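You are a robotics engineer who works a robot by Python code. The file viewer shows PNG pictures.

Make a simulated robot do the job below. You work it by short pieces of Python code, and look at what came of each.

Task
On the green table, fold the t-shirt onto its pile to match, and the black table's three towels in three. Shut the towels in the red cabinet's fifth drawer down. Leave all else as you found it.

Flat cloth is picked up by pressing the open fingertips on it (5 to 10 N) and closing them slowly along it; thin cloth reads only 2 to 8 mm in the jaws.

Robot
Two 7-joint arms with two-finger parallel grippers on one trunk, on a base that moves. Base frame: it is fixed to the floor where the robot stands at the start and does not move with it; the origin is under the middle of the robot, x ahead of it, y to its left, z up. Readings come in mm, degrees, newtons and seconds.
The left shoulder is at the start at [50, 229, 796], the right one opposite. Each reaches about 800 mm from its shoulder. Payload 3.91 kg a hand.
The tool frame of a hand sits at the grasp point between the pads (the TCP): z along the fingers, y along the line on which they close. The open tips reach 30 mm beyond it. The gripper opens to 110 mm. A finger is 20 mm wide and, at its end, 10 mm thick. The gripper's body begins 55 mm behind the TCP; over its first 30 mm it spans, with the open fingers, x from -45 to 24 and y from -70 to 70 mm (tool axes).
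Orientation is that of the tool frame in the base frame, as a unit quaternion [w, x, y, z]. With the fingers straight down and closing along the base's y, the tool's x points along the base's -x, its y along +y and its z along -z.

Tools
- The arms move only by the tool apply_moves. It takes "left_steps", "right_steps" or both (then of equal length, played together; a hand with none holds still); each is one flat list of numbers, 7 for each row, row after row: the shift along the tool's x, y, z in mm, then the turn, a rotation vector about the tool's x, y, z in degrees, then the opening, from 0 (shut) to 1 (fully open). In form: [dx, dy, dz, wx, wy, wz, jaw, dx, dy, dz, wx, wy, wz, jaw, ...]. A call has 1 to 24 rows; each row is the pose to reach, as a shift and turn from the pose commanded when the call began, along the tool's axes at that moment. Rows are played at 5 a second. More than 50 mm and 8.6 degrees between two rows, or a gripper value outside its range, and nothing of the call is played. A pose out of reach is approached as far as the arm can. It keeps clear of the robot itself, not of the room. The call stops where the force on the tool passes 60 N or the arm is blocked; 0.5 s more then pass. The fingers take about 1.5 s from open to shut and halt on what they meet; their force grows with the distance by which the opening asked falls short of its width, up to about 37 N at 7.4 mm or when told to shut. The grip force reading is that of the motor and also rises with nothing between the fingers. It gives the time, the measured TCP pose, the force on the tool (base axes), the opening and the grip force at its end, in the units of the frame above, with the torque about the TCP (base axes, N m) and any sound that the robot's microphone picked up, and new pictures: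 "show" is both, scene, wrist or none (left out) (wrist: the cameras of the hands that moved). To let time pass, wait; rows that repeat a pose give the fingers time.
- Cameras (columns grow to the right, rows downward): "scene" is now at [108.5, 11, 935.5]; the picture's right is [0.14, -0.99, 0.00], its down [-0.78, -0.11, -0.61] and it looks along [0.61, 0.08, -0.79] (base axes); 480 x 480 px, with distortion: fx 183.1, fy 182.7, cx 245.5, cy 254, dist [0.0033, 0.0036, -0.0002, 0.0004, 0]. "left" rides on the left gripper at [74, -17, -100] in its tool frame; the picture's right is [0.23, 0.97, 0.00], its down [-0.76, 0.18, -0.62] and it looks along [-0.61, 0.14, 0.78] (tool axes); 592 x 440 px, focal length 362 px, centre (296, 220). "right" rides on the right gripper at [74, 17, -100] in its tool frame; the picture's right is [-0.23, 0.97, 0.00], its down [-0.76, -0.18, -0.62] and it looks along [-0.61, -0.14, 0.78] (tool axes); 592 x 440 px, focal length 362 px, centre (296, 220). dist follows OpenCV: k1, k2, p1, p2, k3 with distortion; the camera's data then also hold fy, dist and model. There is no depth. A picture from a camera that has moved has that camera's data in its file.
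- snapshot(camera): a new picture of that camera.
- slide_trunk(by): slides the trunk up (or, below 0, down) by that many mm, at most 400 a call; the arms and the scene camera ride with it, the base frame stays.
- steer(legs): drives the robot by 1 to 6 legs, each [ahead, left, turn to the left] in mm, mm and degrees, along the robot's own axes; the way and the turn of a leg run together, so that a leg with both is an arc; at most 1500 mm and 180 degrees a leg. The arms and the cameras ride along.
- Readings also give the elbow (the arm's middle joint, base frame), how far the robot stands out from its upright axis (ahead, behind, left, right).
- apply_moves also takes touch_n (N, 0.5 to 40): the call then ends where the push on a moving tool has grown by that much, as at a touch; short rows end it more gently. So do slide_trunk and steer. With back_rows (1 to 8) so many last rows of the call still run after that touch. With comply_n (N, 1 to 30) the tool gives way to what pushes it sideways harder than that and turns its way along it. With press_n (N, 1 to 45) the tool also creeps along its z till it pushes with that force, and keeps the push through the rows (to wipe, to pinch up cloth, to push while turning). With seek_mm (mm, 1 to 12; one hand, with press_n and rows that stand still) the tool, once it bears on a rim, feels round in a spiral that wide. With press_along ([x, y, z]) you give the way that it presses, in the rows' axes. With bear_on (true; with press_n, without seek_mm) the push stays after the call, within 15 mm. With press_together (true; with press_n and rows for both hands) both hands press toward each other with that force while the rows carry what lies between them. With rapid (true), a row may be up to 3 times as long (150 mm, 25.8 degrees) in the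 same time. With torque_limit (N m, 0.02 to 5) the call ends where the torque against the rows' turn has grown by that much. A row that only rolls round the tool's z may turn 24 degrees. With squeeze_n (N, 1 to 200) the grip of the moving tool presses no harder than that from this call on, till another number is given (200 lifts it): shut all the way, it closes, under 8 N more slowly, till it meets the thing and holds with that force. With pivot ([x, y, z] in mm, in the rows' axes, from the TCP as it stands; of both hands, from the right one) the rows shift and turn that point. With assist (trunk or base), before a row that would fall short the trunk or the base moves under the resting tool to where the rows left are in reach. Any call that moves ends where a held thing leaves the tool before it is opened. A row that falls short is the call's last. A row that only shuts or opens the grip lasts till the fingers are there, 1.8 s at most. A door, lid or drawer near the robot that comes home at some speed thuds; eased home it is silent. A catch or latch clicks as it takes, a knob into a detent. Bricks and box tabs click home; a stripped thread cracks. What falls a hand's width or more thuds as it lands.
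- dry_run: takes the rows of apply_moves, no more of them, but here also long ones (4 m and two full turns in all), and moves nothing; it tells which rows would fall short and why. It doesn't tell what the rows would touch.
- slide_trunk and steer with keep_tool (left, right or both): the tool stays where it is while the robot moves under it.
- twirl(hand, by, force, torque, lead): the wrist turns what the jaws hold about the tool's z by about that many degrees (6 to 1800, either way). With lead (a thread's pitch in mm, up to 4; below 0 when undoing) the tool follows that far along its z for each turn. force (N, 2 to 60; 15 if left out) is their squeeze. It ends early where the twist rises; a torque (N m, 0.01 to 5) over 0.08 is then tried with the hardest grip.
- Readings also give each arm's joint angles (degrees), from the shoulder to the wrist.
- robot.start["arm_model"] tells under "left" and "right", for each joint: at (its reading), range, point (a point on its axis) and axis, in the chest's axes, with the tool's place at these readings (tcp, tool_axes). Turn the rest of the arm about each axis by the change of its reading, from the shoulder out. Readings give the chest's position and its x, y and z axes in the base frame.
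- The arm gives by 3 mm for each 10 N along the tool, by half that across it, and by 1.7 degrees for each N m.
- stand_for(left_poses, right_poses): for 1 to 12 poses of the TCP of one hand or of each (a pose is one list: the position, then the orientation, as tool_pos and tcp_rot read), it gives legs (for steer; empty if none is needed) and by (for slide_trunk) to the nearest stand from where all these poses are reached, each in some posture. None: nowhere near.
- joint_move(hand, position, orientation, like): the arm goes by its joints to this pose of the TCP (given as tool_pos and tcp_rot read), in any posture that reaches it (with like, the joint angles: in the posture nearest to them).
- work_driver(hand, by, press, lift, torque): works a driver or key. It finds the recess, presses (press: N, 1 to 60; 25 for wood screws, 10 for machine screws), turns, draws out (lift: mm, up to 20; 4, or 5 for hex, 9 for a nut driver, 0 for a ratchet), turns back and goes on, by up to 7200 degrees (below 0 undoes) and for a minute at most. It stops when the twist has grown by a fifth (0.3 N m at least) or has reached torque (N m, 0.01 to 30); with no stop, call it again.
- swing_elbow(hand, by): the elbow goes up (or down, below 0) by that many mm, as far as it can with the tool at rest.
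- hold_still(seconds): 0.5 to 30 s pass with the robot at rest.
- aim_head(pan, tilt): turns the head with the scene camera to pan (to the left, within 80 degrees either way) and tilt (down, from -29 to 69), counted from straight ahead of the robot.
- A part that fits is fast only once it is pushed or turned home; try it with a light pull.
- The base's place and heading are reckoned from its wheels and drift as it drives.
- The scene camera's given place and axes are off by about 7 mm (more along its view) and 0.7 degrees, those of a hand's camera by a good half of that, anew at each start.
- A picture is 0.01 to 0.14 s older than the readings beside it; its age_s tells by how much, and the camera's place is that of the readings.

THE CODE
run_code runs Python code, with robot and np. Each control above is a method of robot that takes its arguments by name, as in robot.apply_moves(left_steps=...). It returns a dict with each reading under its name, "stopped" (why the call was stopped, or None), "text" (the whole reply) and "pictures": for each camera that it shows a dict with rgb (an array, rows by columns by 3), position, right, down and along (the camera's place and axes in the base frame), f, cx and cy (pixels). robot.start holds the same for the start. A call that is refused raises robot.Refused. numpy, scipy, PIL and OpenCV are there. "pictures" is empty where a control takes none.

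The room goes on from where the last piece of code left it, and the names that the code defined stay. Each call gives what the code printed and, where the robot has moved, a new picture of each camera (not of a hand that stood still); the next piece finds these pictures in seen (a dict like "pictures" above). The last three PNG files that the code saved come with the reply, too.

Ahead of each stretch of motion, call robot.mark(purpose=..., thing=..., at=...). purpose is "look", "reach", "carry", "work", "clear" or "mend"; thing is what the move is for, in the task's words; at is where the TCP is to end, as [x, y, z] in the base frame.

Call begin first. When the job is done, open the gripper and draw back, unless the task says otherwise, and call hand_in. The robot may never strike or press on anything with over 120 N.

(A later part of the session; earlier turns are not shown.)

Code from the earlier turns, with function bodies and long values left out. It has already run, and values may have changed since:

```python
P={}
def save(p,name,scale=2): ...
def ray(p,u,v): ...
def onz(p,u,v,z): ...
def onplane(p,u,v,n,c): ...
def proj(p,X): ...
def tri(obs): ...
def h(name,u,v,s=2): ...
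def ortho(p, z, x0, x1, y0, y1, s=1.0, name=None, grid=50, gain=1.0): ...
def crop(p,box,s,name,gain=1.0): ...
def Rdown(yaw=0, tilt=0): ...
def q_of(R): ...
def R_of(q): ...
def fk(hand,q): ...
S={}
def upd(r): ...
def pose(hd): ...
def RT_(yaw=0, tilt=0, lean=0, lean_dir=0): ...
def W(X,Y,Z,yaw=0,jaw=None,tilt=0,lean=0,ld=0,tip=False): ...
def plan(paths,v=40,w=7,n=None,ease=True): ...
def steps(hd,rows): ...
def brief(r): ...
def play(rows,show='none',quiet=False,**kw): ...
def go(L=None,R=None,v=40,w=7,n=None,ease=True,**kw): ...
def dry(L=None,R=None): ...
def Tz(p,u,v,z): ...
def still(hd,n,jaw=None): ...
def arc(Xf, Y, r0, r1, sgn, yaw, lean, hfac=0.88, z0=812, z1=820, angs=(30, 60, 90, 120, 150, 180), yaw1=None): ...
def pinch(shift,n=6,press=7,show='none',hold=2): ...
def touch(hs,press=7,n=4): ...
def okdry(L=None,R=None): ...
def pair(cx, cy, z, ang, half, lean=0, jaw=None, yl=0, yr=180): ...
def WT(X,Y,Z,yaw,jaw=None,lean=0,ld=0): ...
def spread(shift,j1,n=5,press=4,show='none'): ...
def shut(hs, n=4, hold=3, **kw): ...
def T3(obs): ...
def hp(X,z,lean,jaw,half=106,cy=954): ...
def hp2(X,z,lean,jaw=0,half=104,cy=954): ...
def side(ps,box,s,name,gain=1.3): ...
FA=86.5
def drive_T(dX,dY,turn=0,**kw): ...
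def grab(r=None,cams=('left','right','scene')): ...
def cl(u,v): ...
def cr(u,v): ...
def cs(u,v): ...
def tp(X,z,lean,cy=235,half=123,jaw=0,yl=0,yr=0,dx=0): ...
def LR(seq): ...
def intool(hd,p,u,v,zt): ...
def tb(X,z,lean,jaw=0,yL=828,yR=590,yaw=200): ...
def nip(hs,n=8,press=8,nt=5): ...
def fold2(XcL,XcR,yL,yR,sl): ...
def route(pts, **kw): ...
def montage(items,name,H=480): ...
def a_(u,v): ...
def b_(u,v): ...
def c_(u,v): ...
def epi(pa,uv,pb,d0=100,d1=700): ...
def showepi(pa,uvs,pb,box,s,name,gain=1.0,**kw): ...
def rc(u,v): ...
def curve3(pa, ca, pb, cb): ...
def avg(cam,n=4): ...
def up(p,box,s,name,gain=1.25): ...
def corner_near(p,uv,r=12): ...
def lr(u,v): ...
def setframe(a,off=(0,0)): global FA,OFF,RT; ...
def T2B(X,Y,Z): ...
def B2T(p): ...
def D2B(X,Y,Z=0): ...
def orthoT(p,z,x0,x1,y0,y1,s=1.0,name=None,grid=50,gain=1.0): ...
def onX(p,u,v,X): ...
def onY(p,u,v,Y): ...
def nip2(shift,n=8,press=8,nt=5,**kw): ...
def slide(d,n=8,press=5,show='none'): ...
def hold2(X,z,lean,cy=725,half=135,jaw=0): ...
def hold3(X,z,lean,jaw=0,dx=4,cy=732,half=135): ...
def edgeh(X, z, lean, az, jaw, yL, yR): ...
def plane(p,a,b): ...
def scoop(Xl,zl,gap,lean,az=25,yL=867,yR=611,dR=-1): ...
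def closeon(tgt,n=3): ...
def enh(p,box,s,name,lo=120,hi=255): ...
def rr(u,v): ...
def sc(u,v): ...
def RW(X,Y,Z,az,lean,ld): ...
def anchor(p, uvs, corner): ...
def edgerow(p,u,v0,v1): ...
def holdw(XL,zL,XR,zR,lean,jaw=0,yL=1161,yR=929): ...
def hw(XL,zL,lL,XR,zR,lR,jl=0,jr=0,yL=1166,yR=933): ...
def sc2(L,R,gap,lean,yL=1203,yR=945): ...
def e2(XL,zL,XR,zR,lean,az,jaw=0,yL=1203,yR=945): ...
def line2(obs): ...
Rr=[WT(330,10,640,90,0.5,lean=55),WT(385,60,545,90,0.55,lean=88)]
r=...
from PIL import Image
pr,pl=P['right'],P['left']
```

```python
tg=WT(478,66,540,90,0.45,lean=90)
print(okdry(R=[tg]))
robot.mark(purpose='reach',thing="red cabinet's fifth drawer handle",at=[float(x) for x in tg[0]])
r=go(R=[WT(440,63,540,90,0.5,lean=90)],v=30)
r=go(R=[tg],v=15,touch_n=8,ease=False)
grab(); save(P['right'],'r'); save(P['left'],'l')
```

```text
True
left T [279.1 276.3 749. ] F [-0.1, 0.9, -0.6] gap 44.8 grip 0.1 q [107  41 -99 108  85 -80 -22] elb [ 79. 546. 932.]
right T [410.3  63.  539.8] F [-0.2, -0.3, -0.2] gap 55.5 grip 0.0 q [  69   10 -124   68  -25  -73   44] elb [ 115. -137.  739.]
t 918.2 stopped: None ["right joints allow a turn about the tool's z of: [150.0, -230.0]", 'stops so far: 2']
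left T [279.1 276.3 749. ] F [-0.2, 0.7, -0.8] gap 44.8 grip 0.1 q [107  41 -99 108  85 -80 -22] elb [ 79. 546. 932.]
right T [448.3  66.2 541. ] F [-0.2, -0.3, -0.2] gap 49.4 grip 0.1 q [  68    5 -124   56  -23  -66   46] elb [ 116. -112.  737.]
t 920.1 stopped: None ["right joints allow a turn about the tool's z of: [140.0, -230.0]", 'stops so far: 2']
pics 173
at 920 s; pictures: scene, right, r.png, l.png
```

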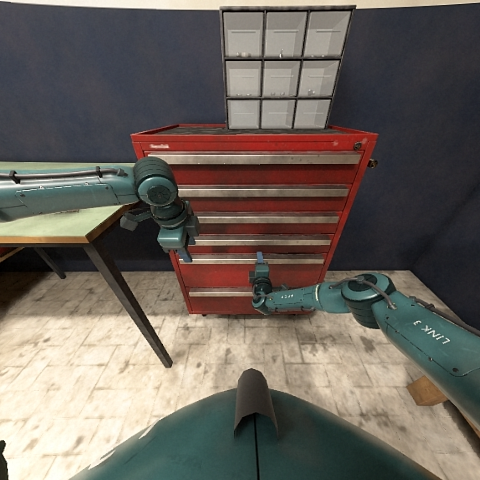

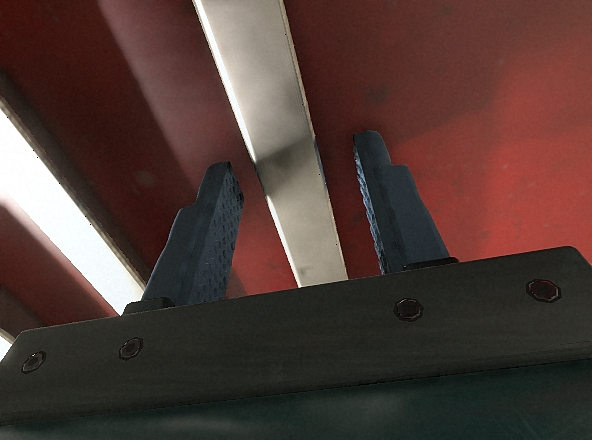

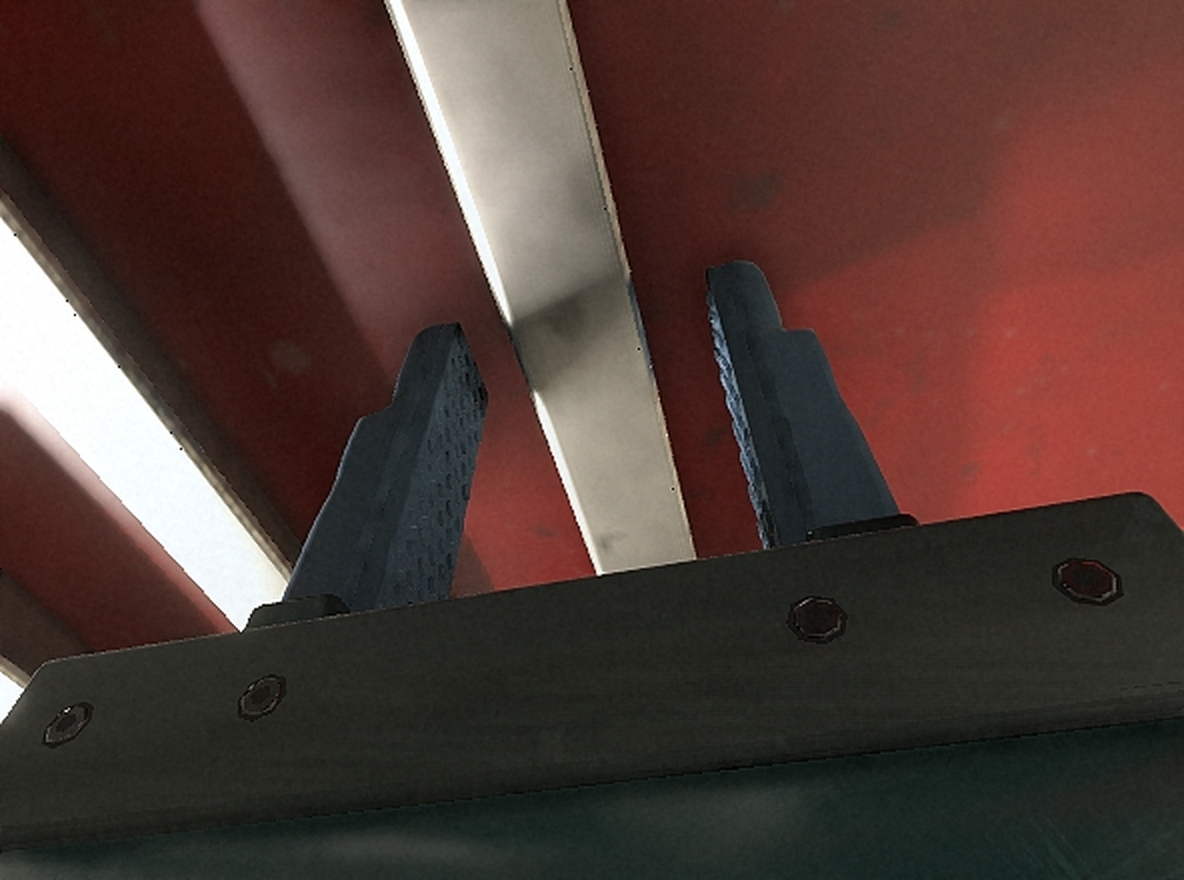

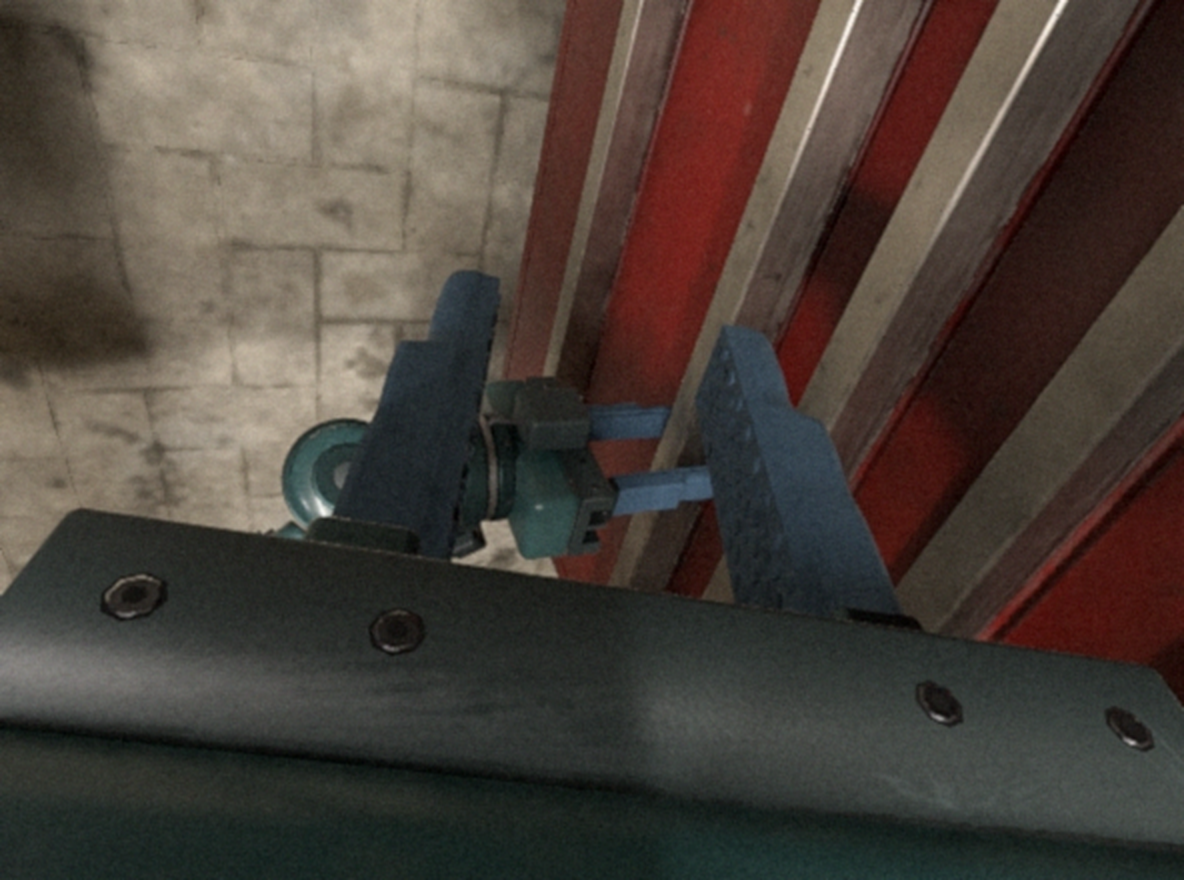

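```python
p,R=pose('right')
r=play({'right':[(p,R,0.0)]})
robot.mark(purpose='work',thing="red cabinet's fifth drawer",at=[float(x) for x in T2B(408,66,541)])
p,R=pose('right')
r=play({'right':[(p+D2B(-5*(i+1),0,0),R,0.0) for i in range(8)]},touch_n=25)
grab(); save(P['right'],'r'); save(P['scene'],'s')
```

```text
left T [279.  276.5 749. ] F [-0.2, 0.8, -0.6] gap 44.8 grip 0.1 q [107  41 -99 108  85 -80 -22] elb [ 79. 546. 932.]
right T [448.4  66.1 540.7] F [0.6, 1.3, 1.4] gap 23.6 grip 37.2 q [  68    5 -124   56  -24  -66   46] elb [ 116. -112.  736.]
t 920.8 stopped: None ["right joints allow a turn about the tool's z of: [140.0, -230.0]", 'stops so far: 2']
left T [279.1 276.4 748.8] F [-0.3, 0.8, -0.6] gap 44.8 grip 0.0 q [107  41 -99 108  85 -80 -22] elb [ 79. 546. 932.]
right T [408.9  66.5 540.4] F [3.4, 2.5, 0.1] gap 23.6 grip 36.5 q [  69    9 -123   68  -24  -73   43] elb [ 116. -134.  739.]
t 922.8 stopped: None ["right joints allow a turn about the tool's z of: [150.0, -230.0]", 'stops so far: 2']
pics 174
at 923 s; pictures: scene, right, r.png, s.png
```

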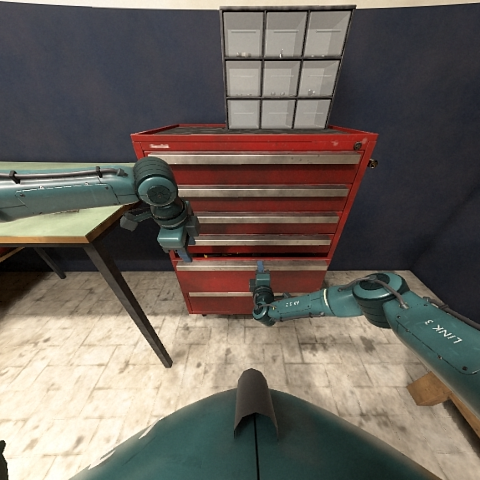

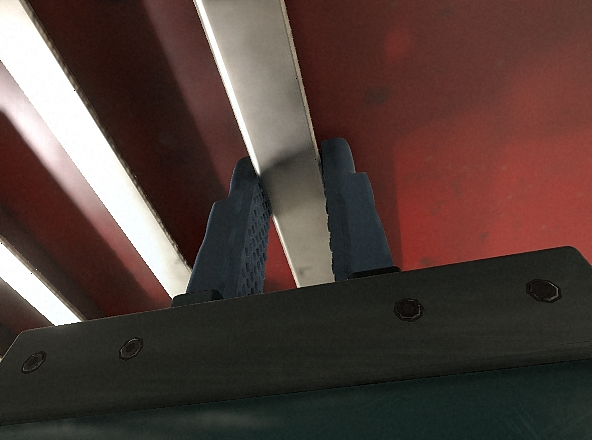

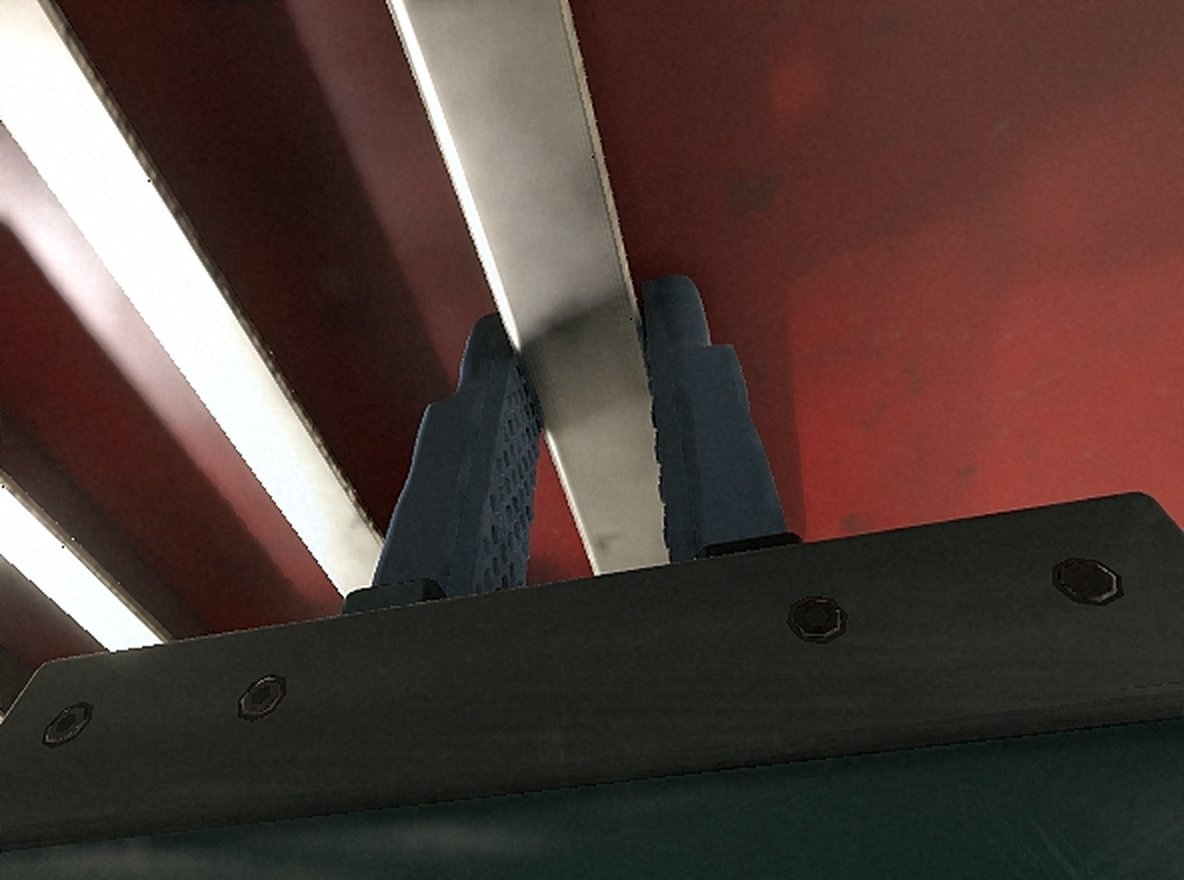

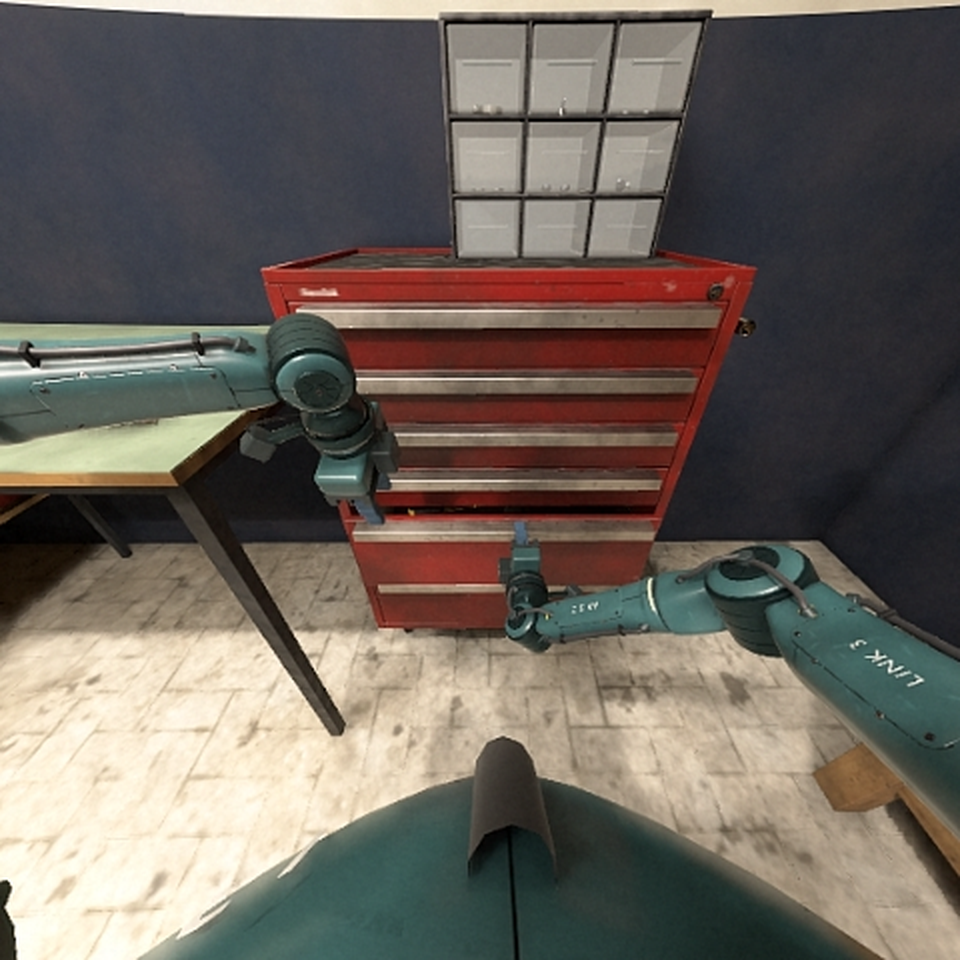

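```python
p,R=pose('right')
tg=(p+D2B(-200,0,0),R,0.0)
print(okdry(R=[(p+D2B(-100,0,0),R,0.0),tg]))
print(okdry(R=[(p+D2B(-100,0,0),R,0.0),tg,(p+D2B(-240,0,0),R,0.0),(p+D2B(-280,0,0),R,0.0)]))
print(S['stands out'])
```

```text
right hand would fall short: row 2 (row 2: the arm would meet the robot's body; short by 21.0 mm and 0.0 degrees; no clear posture reaches the last pose from here; it does with the base -71.0 mm ahead and 71.0 to the left; it does with the tool turned by [3.0, 21.0, -21.0] degrees about the base axes; with assist the robot looks for a place from which the rows are in reach)
False
right hand would fall short: row 2, 3, 4 (row 2: the arm would meet the robot's body; short by 21.0 mm and 0.0 degrees; no clear posture reaches the last pose from here; it does with the base -100.0 mm ahead and 0.0 to the left; it does with the tool turned by [3.0, 30.0, 0.0] degrees about the base axes; with assist the robot looks for a place from which the rows are in reach)
False
[650.0, 300.0, 480.0, 330.0]
at 923 s; pictures: scene
```

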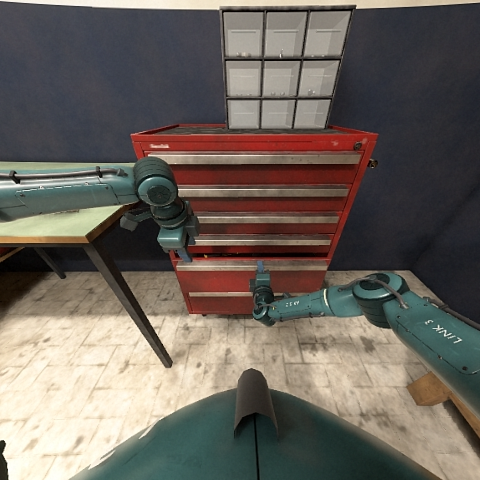

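```python
p,R=pose('right')
tg=(p+D2B(-160,0,0),R,0.0)
print(okdry(R=[tg]))
robot.mark(purpose='work',thing="red cabinet's fifth drawer",at=[float(x) for x in tg[0]])
r=go(R=[tg],v=16,comply_n=8)
grab(); save(P['left'],'l'); save(P['scene'],'s')
```

```text
True
left T [279.3 276.5 748.7] F [-0.2, 0.7, -0.7] gap 44.8 grip 0.0 q [107  41 -99 108  85 -80 -22] elb [ 79. 546. 932.]
right T [249.3  69.2 540.3] F [5.6, 8.1, 0.1] gap 23.6 grip 37.0 q [  63   17 -125   99  -33 -100   33] elb [  94. -174.  713.]
t 925.6 stopped: None ["right joints allow a turn about the tool's z of: [150.0, -220.0]", 'stops so far: 2']
pics 175
at 926 s; pictures: scene, right, l.png, s.png
```

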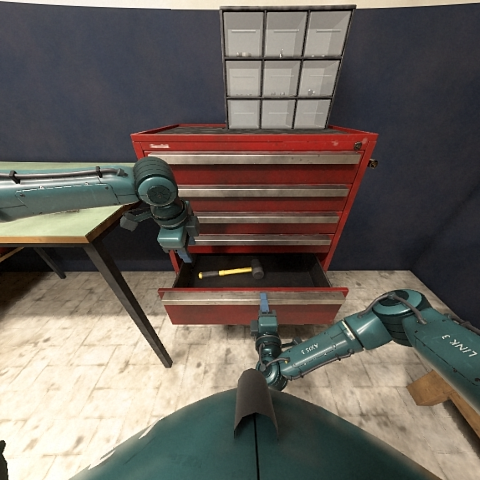

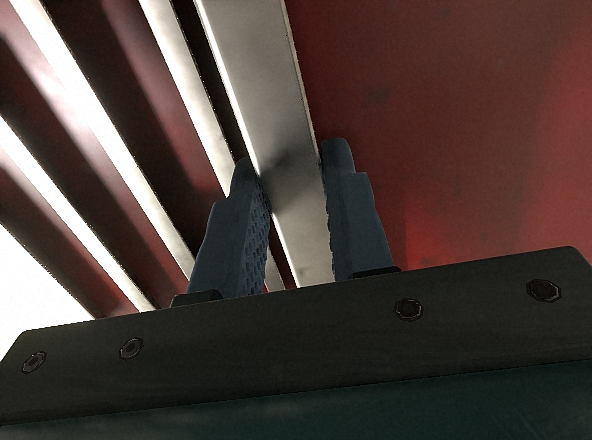

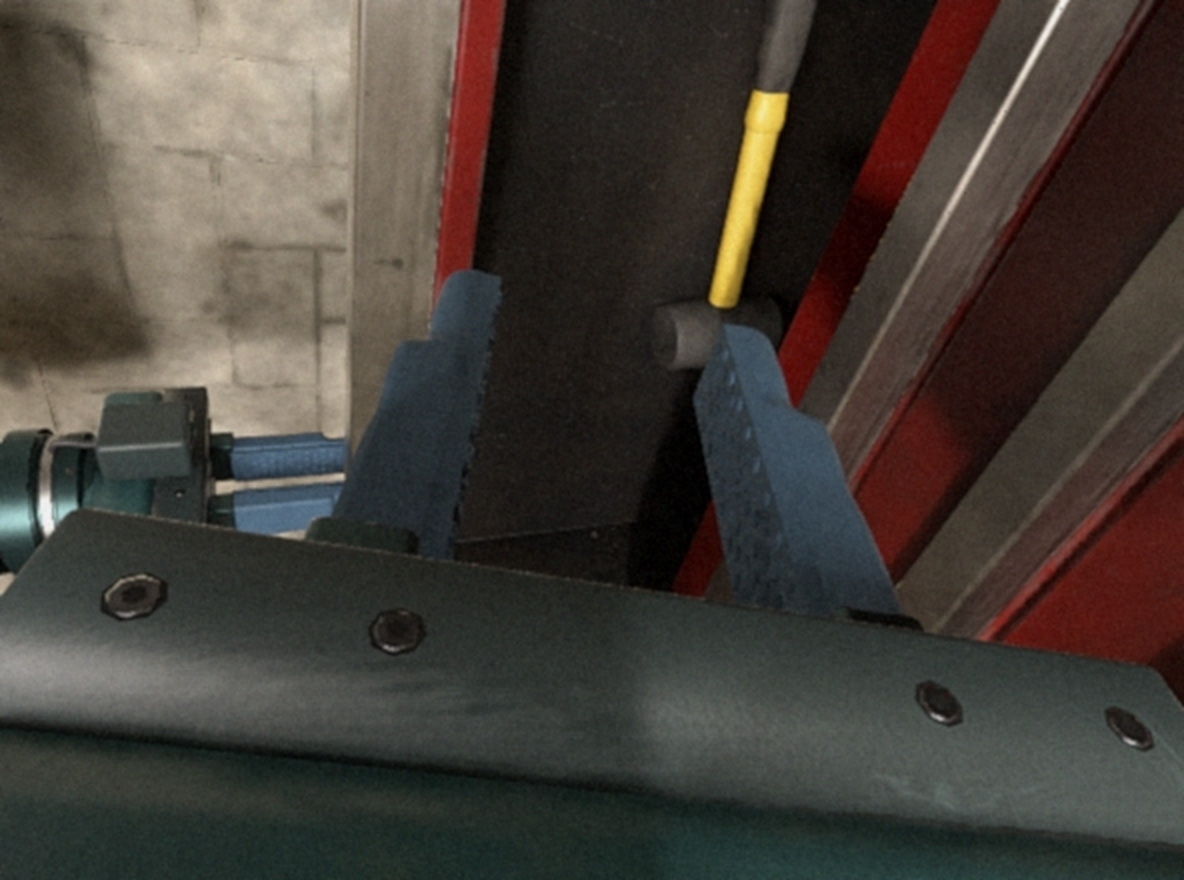

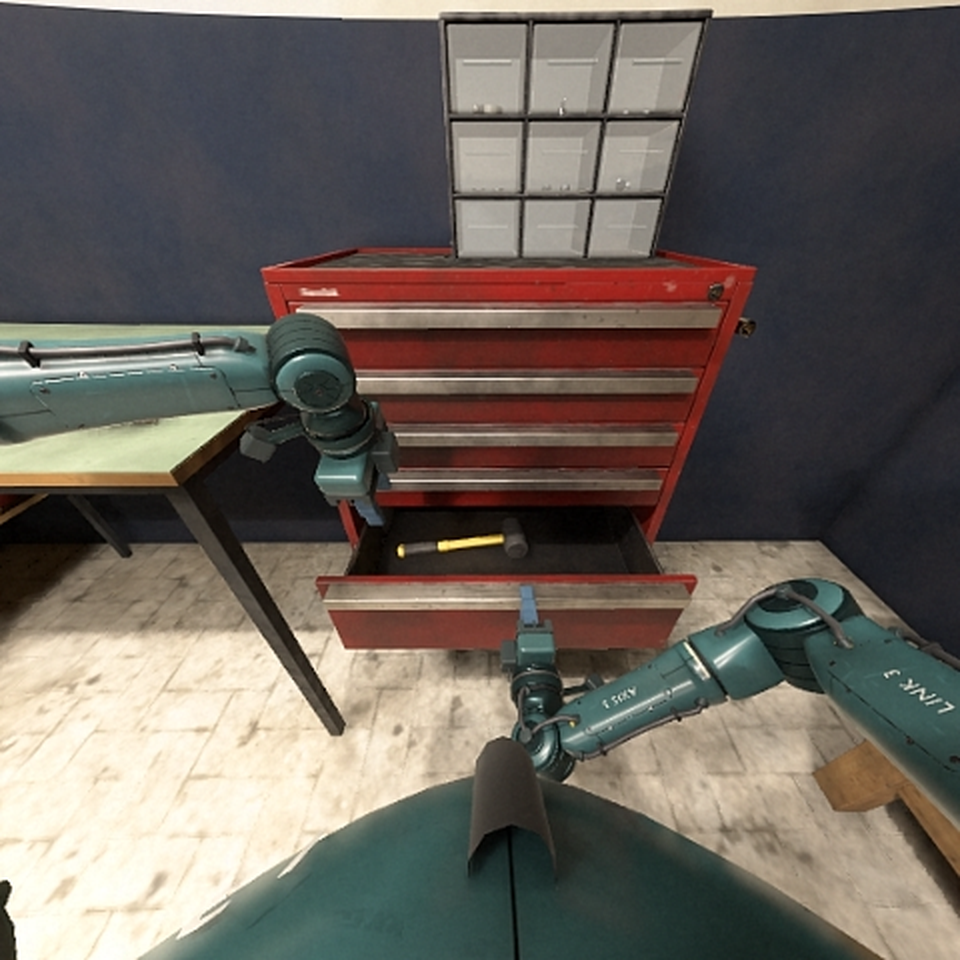

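```python
ps,pl=avg('scene'),avg('left')
crop(ps,(150,240,360,330),5,'a',1.8)
crop(pl,(200,0,480,310),3,'b',2.0)
print(T3([(pl,725/2,305/2),(ps,503/2,540/2+3)]))
print(T3([(pl,770/2,92/2),(ps,438/2,547/2+3)]))
```

```text
(array([569.,  91., 385.]), [2.8, 2.8])
(array([551., 252., 377.]), [0.3, 0.3])
at 926 s; pictures: a.png, b.png
```

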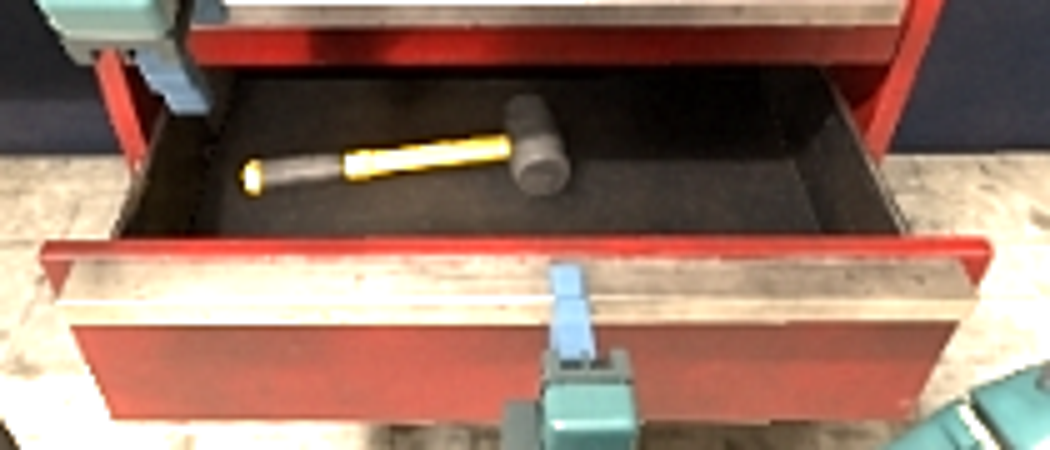

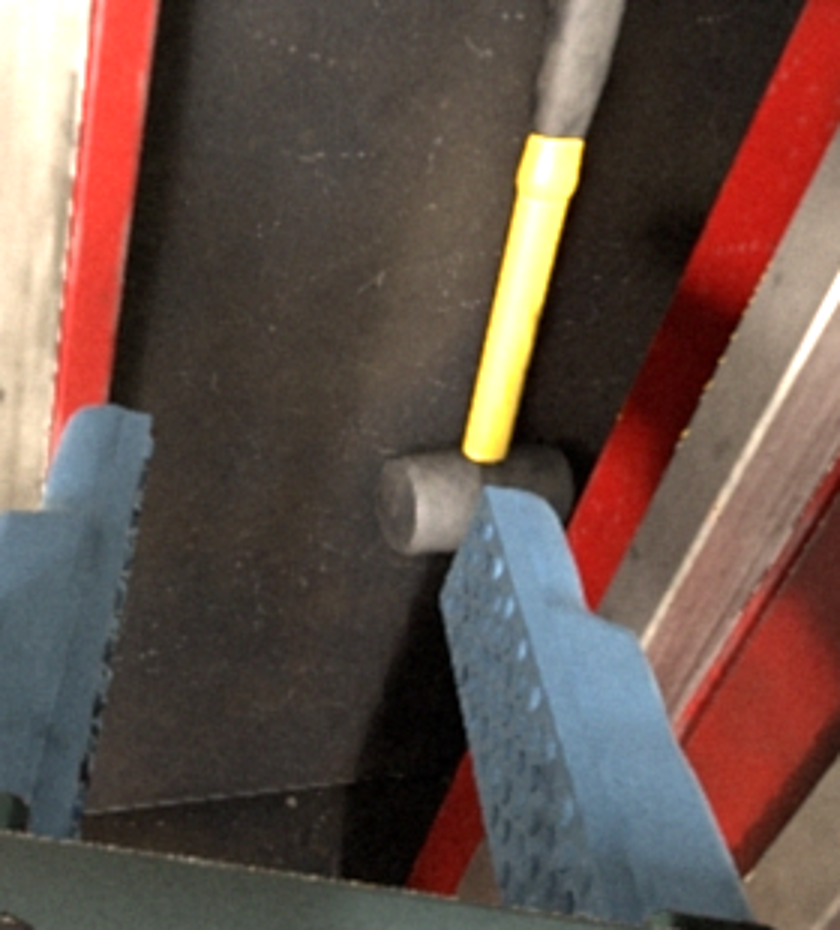

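```python
ks=[k for k in P if k.startswith('scene') and k[5:].isdigit()]
ks.sort(key=lambda k:int(k[5:]))
last=None; sel=[]
for k in ks:
    p=P[k]; pos=B2T(p['position']); a=np.degrees(np.arctan2(p['along'][1],p['along'][0]))-FA
    cur=np.r_[pos[:2],a*5]
    if last is None or np.linalg.norm(cur-last)>200: print(k,pos.round(),round(a)); sel.append(k); last=cur
print([k for k in P if not any(k.startswith(s) for s in('scene','left','right'))])
ims=[P[k]['rgb'] for k in sel[:12]]
while len(ims)%4: ims.append(ims[0]*0)
Image.fromarray(np.vstack([np.hstack(ims[i:i+4]) for i in range(0,len(ims),4)])).save('m.png')
```

```text
scene3 [  24.  934. 1356.] 3
scene7 [ 225.  942. 1314.] 2
scene20 [ 167. 1193. 1430.] 11
scene23 [ -76.  999. 1430.] 3
scene24 [ 147. 1012. 1244.] 3
scene49 [-138.  960. 1244.] 3
scene56 [ 215.  980. 1246.] 3
scene66 [-101.  949. 1242.] 3
scene73 [ 173.  938. 1375.] 3
scene75 [  66.  997. 1375.] 53
scene77 [  59. 1243. 1374.] 53
scene83 [-232. 1218. 1374.] 93
scene97 [ -43. 1102. 1436.] 48
scene98 [ -64.  786. 1436.] 3
scene106 [ 199.  800. 1348.] 3
scene116 [ -95. 1296. 1348.] 93
scene133 [ -65.  726. 1440.] 1
scene140 [-411. 1267. 1296.] 92
scene146 [-404.  924. 1441.] 91
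scene151 [ -18. 1047. 1442.] 0
scene169 [ -92.  131. 1302.] -1
['s0', 'h1', 'h2', 'h3', 'h4', 'l1', 'r1', 'g1', 'l2', 'r2', 'g1b', 'c1', 'c2', 'a.png', 'b.png', 'c.png', 'b', 'a', 'c', 'r', 's', 'l']
at 926 s; pictures: m.png
```

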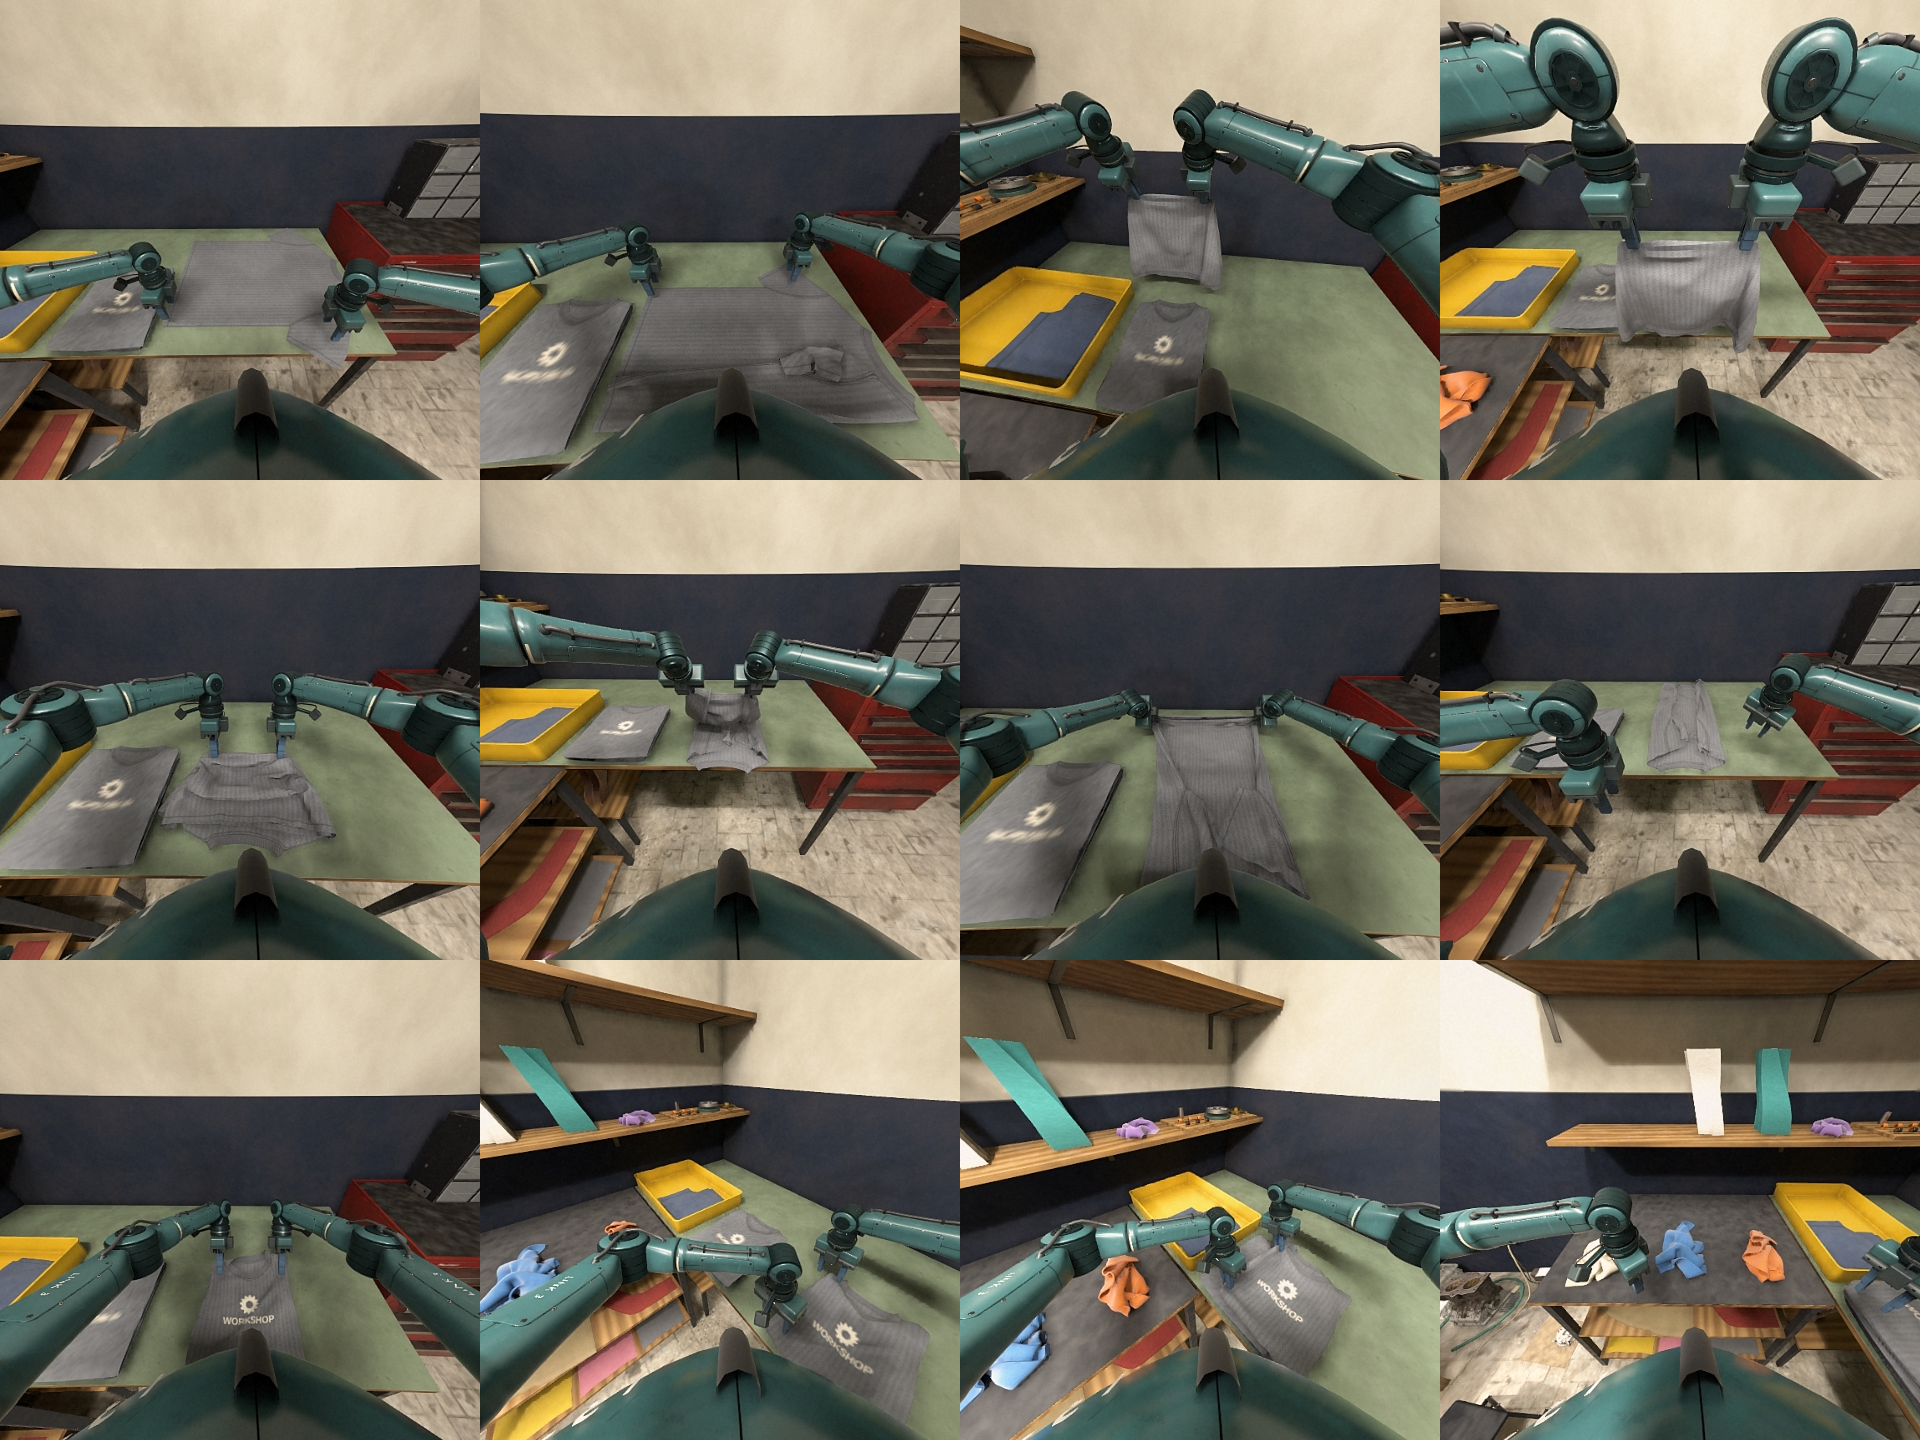

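```python
ims=[]
for k in ['s0','h1','h2','h3','h4','scene146']:
    p=P[k]; print(k,B2T(p['position']).round(),round(np.degrees(np.arctan2(p['along'][1],p['along'][0]))-FA)); ims.append(np.array(Image.fromarray(p['rgb']).resize((640,640))))
Image.fromarray(np.vstack([np.hstack(ims[:3]),np.hstack(ims[3:])])).save('m.png')
```

```text
s0 [151.  20. 936.] 14
h1 [ 97.  99. 988.] 77
h2 [ 174.   12. 1005.] 7
h3 [119. -90. 988.] -63
h4 [ 104.   93. 1371.] 72
scene146 [-404.  924. 1441.] 91
at 926 s; pictures: m.png
```

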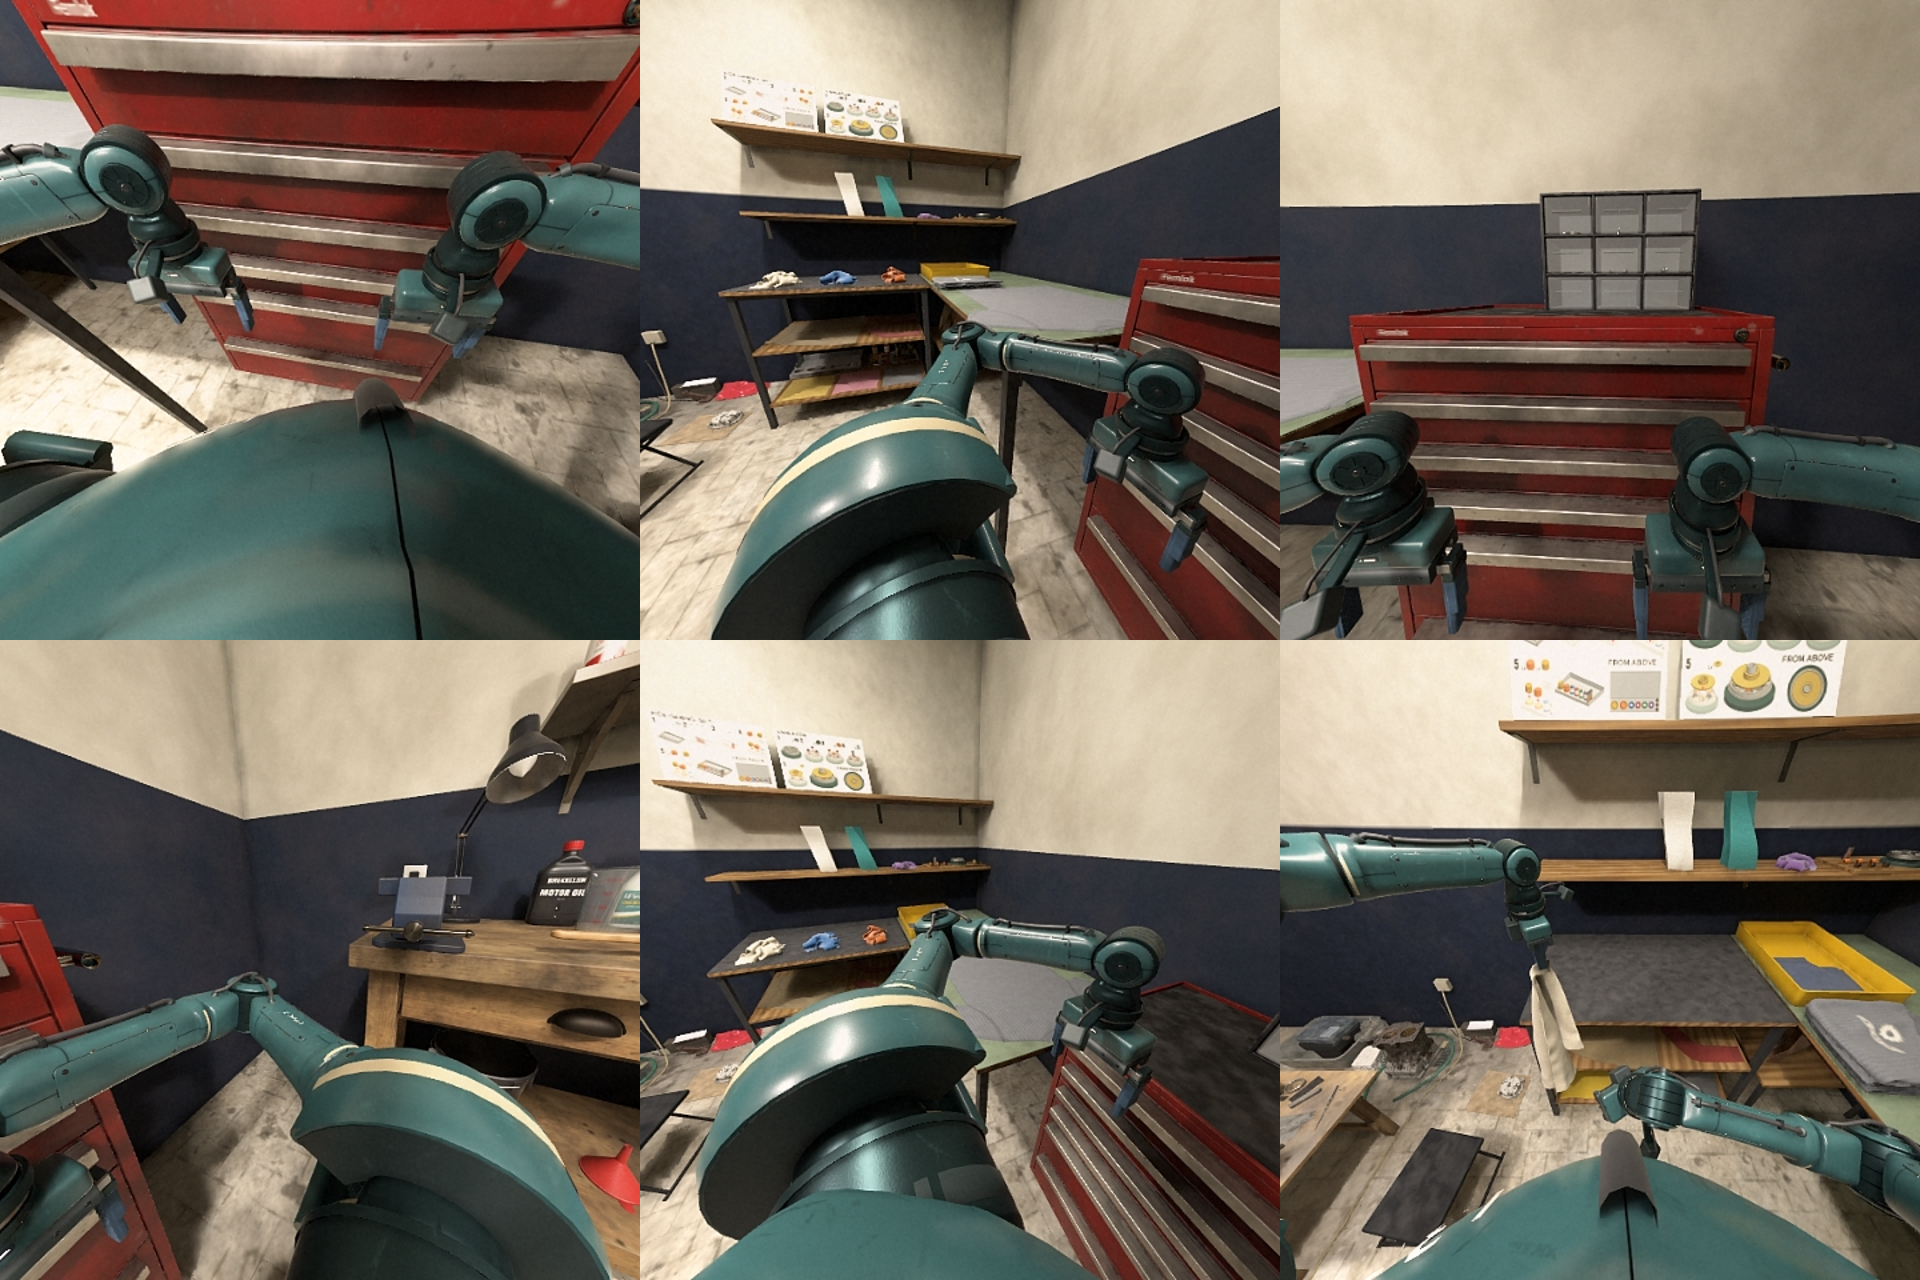

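```python
p,R=pose('right')
robot.mark(purpose='work',thing="red cabinet's fifth drawer",at=[float(x) for x in p+D2B(-140,4,0)])
r=drive_T(-140,4,touch_n=22)
grab(r); save(P['left'],'l'); save(P['scene'],'s')
```

```text
left T [140.5 281.1 748.7] F [-0.1, 0.6, -0.7] gap 44.8 grip 0.1 q [107  41 -99 108  85 -80 -22] elb [-60. 551. 932.]
right T [111.1  70.9 540.2] F [3.4, 1.8, 0.0] gap 23.6 grip 37.3 q [  63   17 -125   99  -33 -100   33] elb [ -45. -172.  714.]
t 928.9 stopped: None ['stops so far: 2']
base [-352.1  135.7  861.1] heading -0.8280044623445759 [540.0, 300.0, 480.0, 370.0]
pics 176
at 929 s; pictures: scene, right, left, l.png, s.png
```

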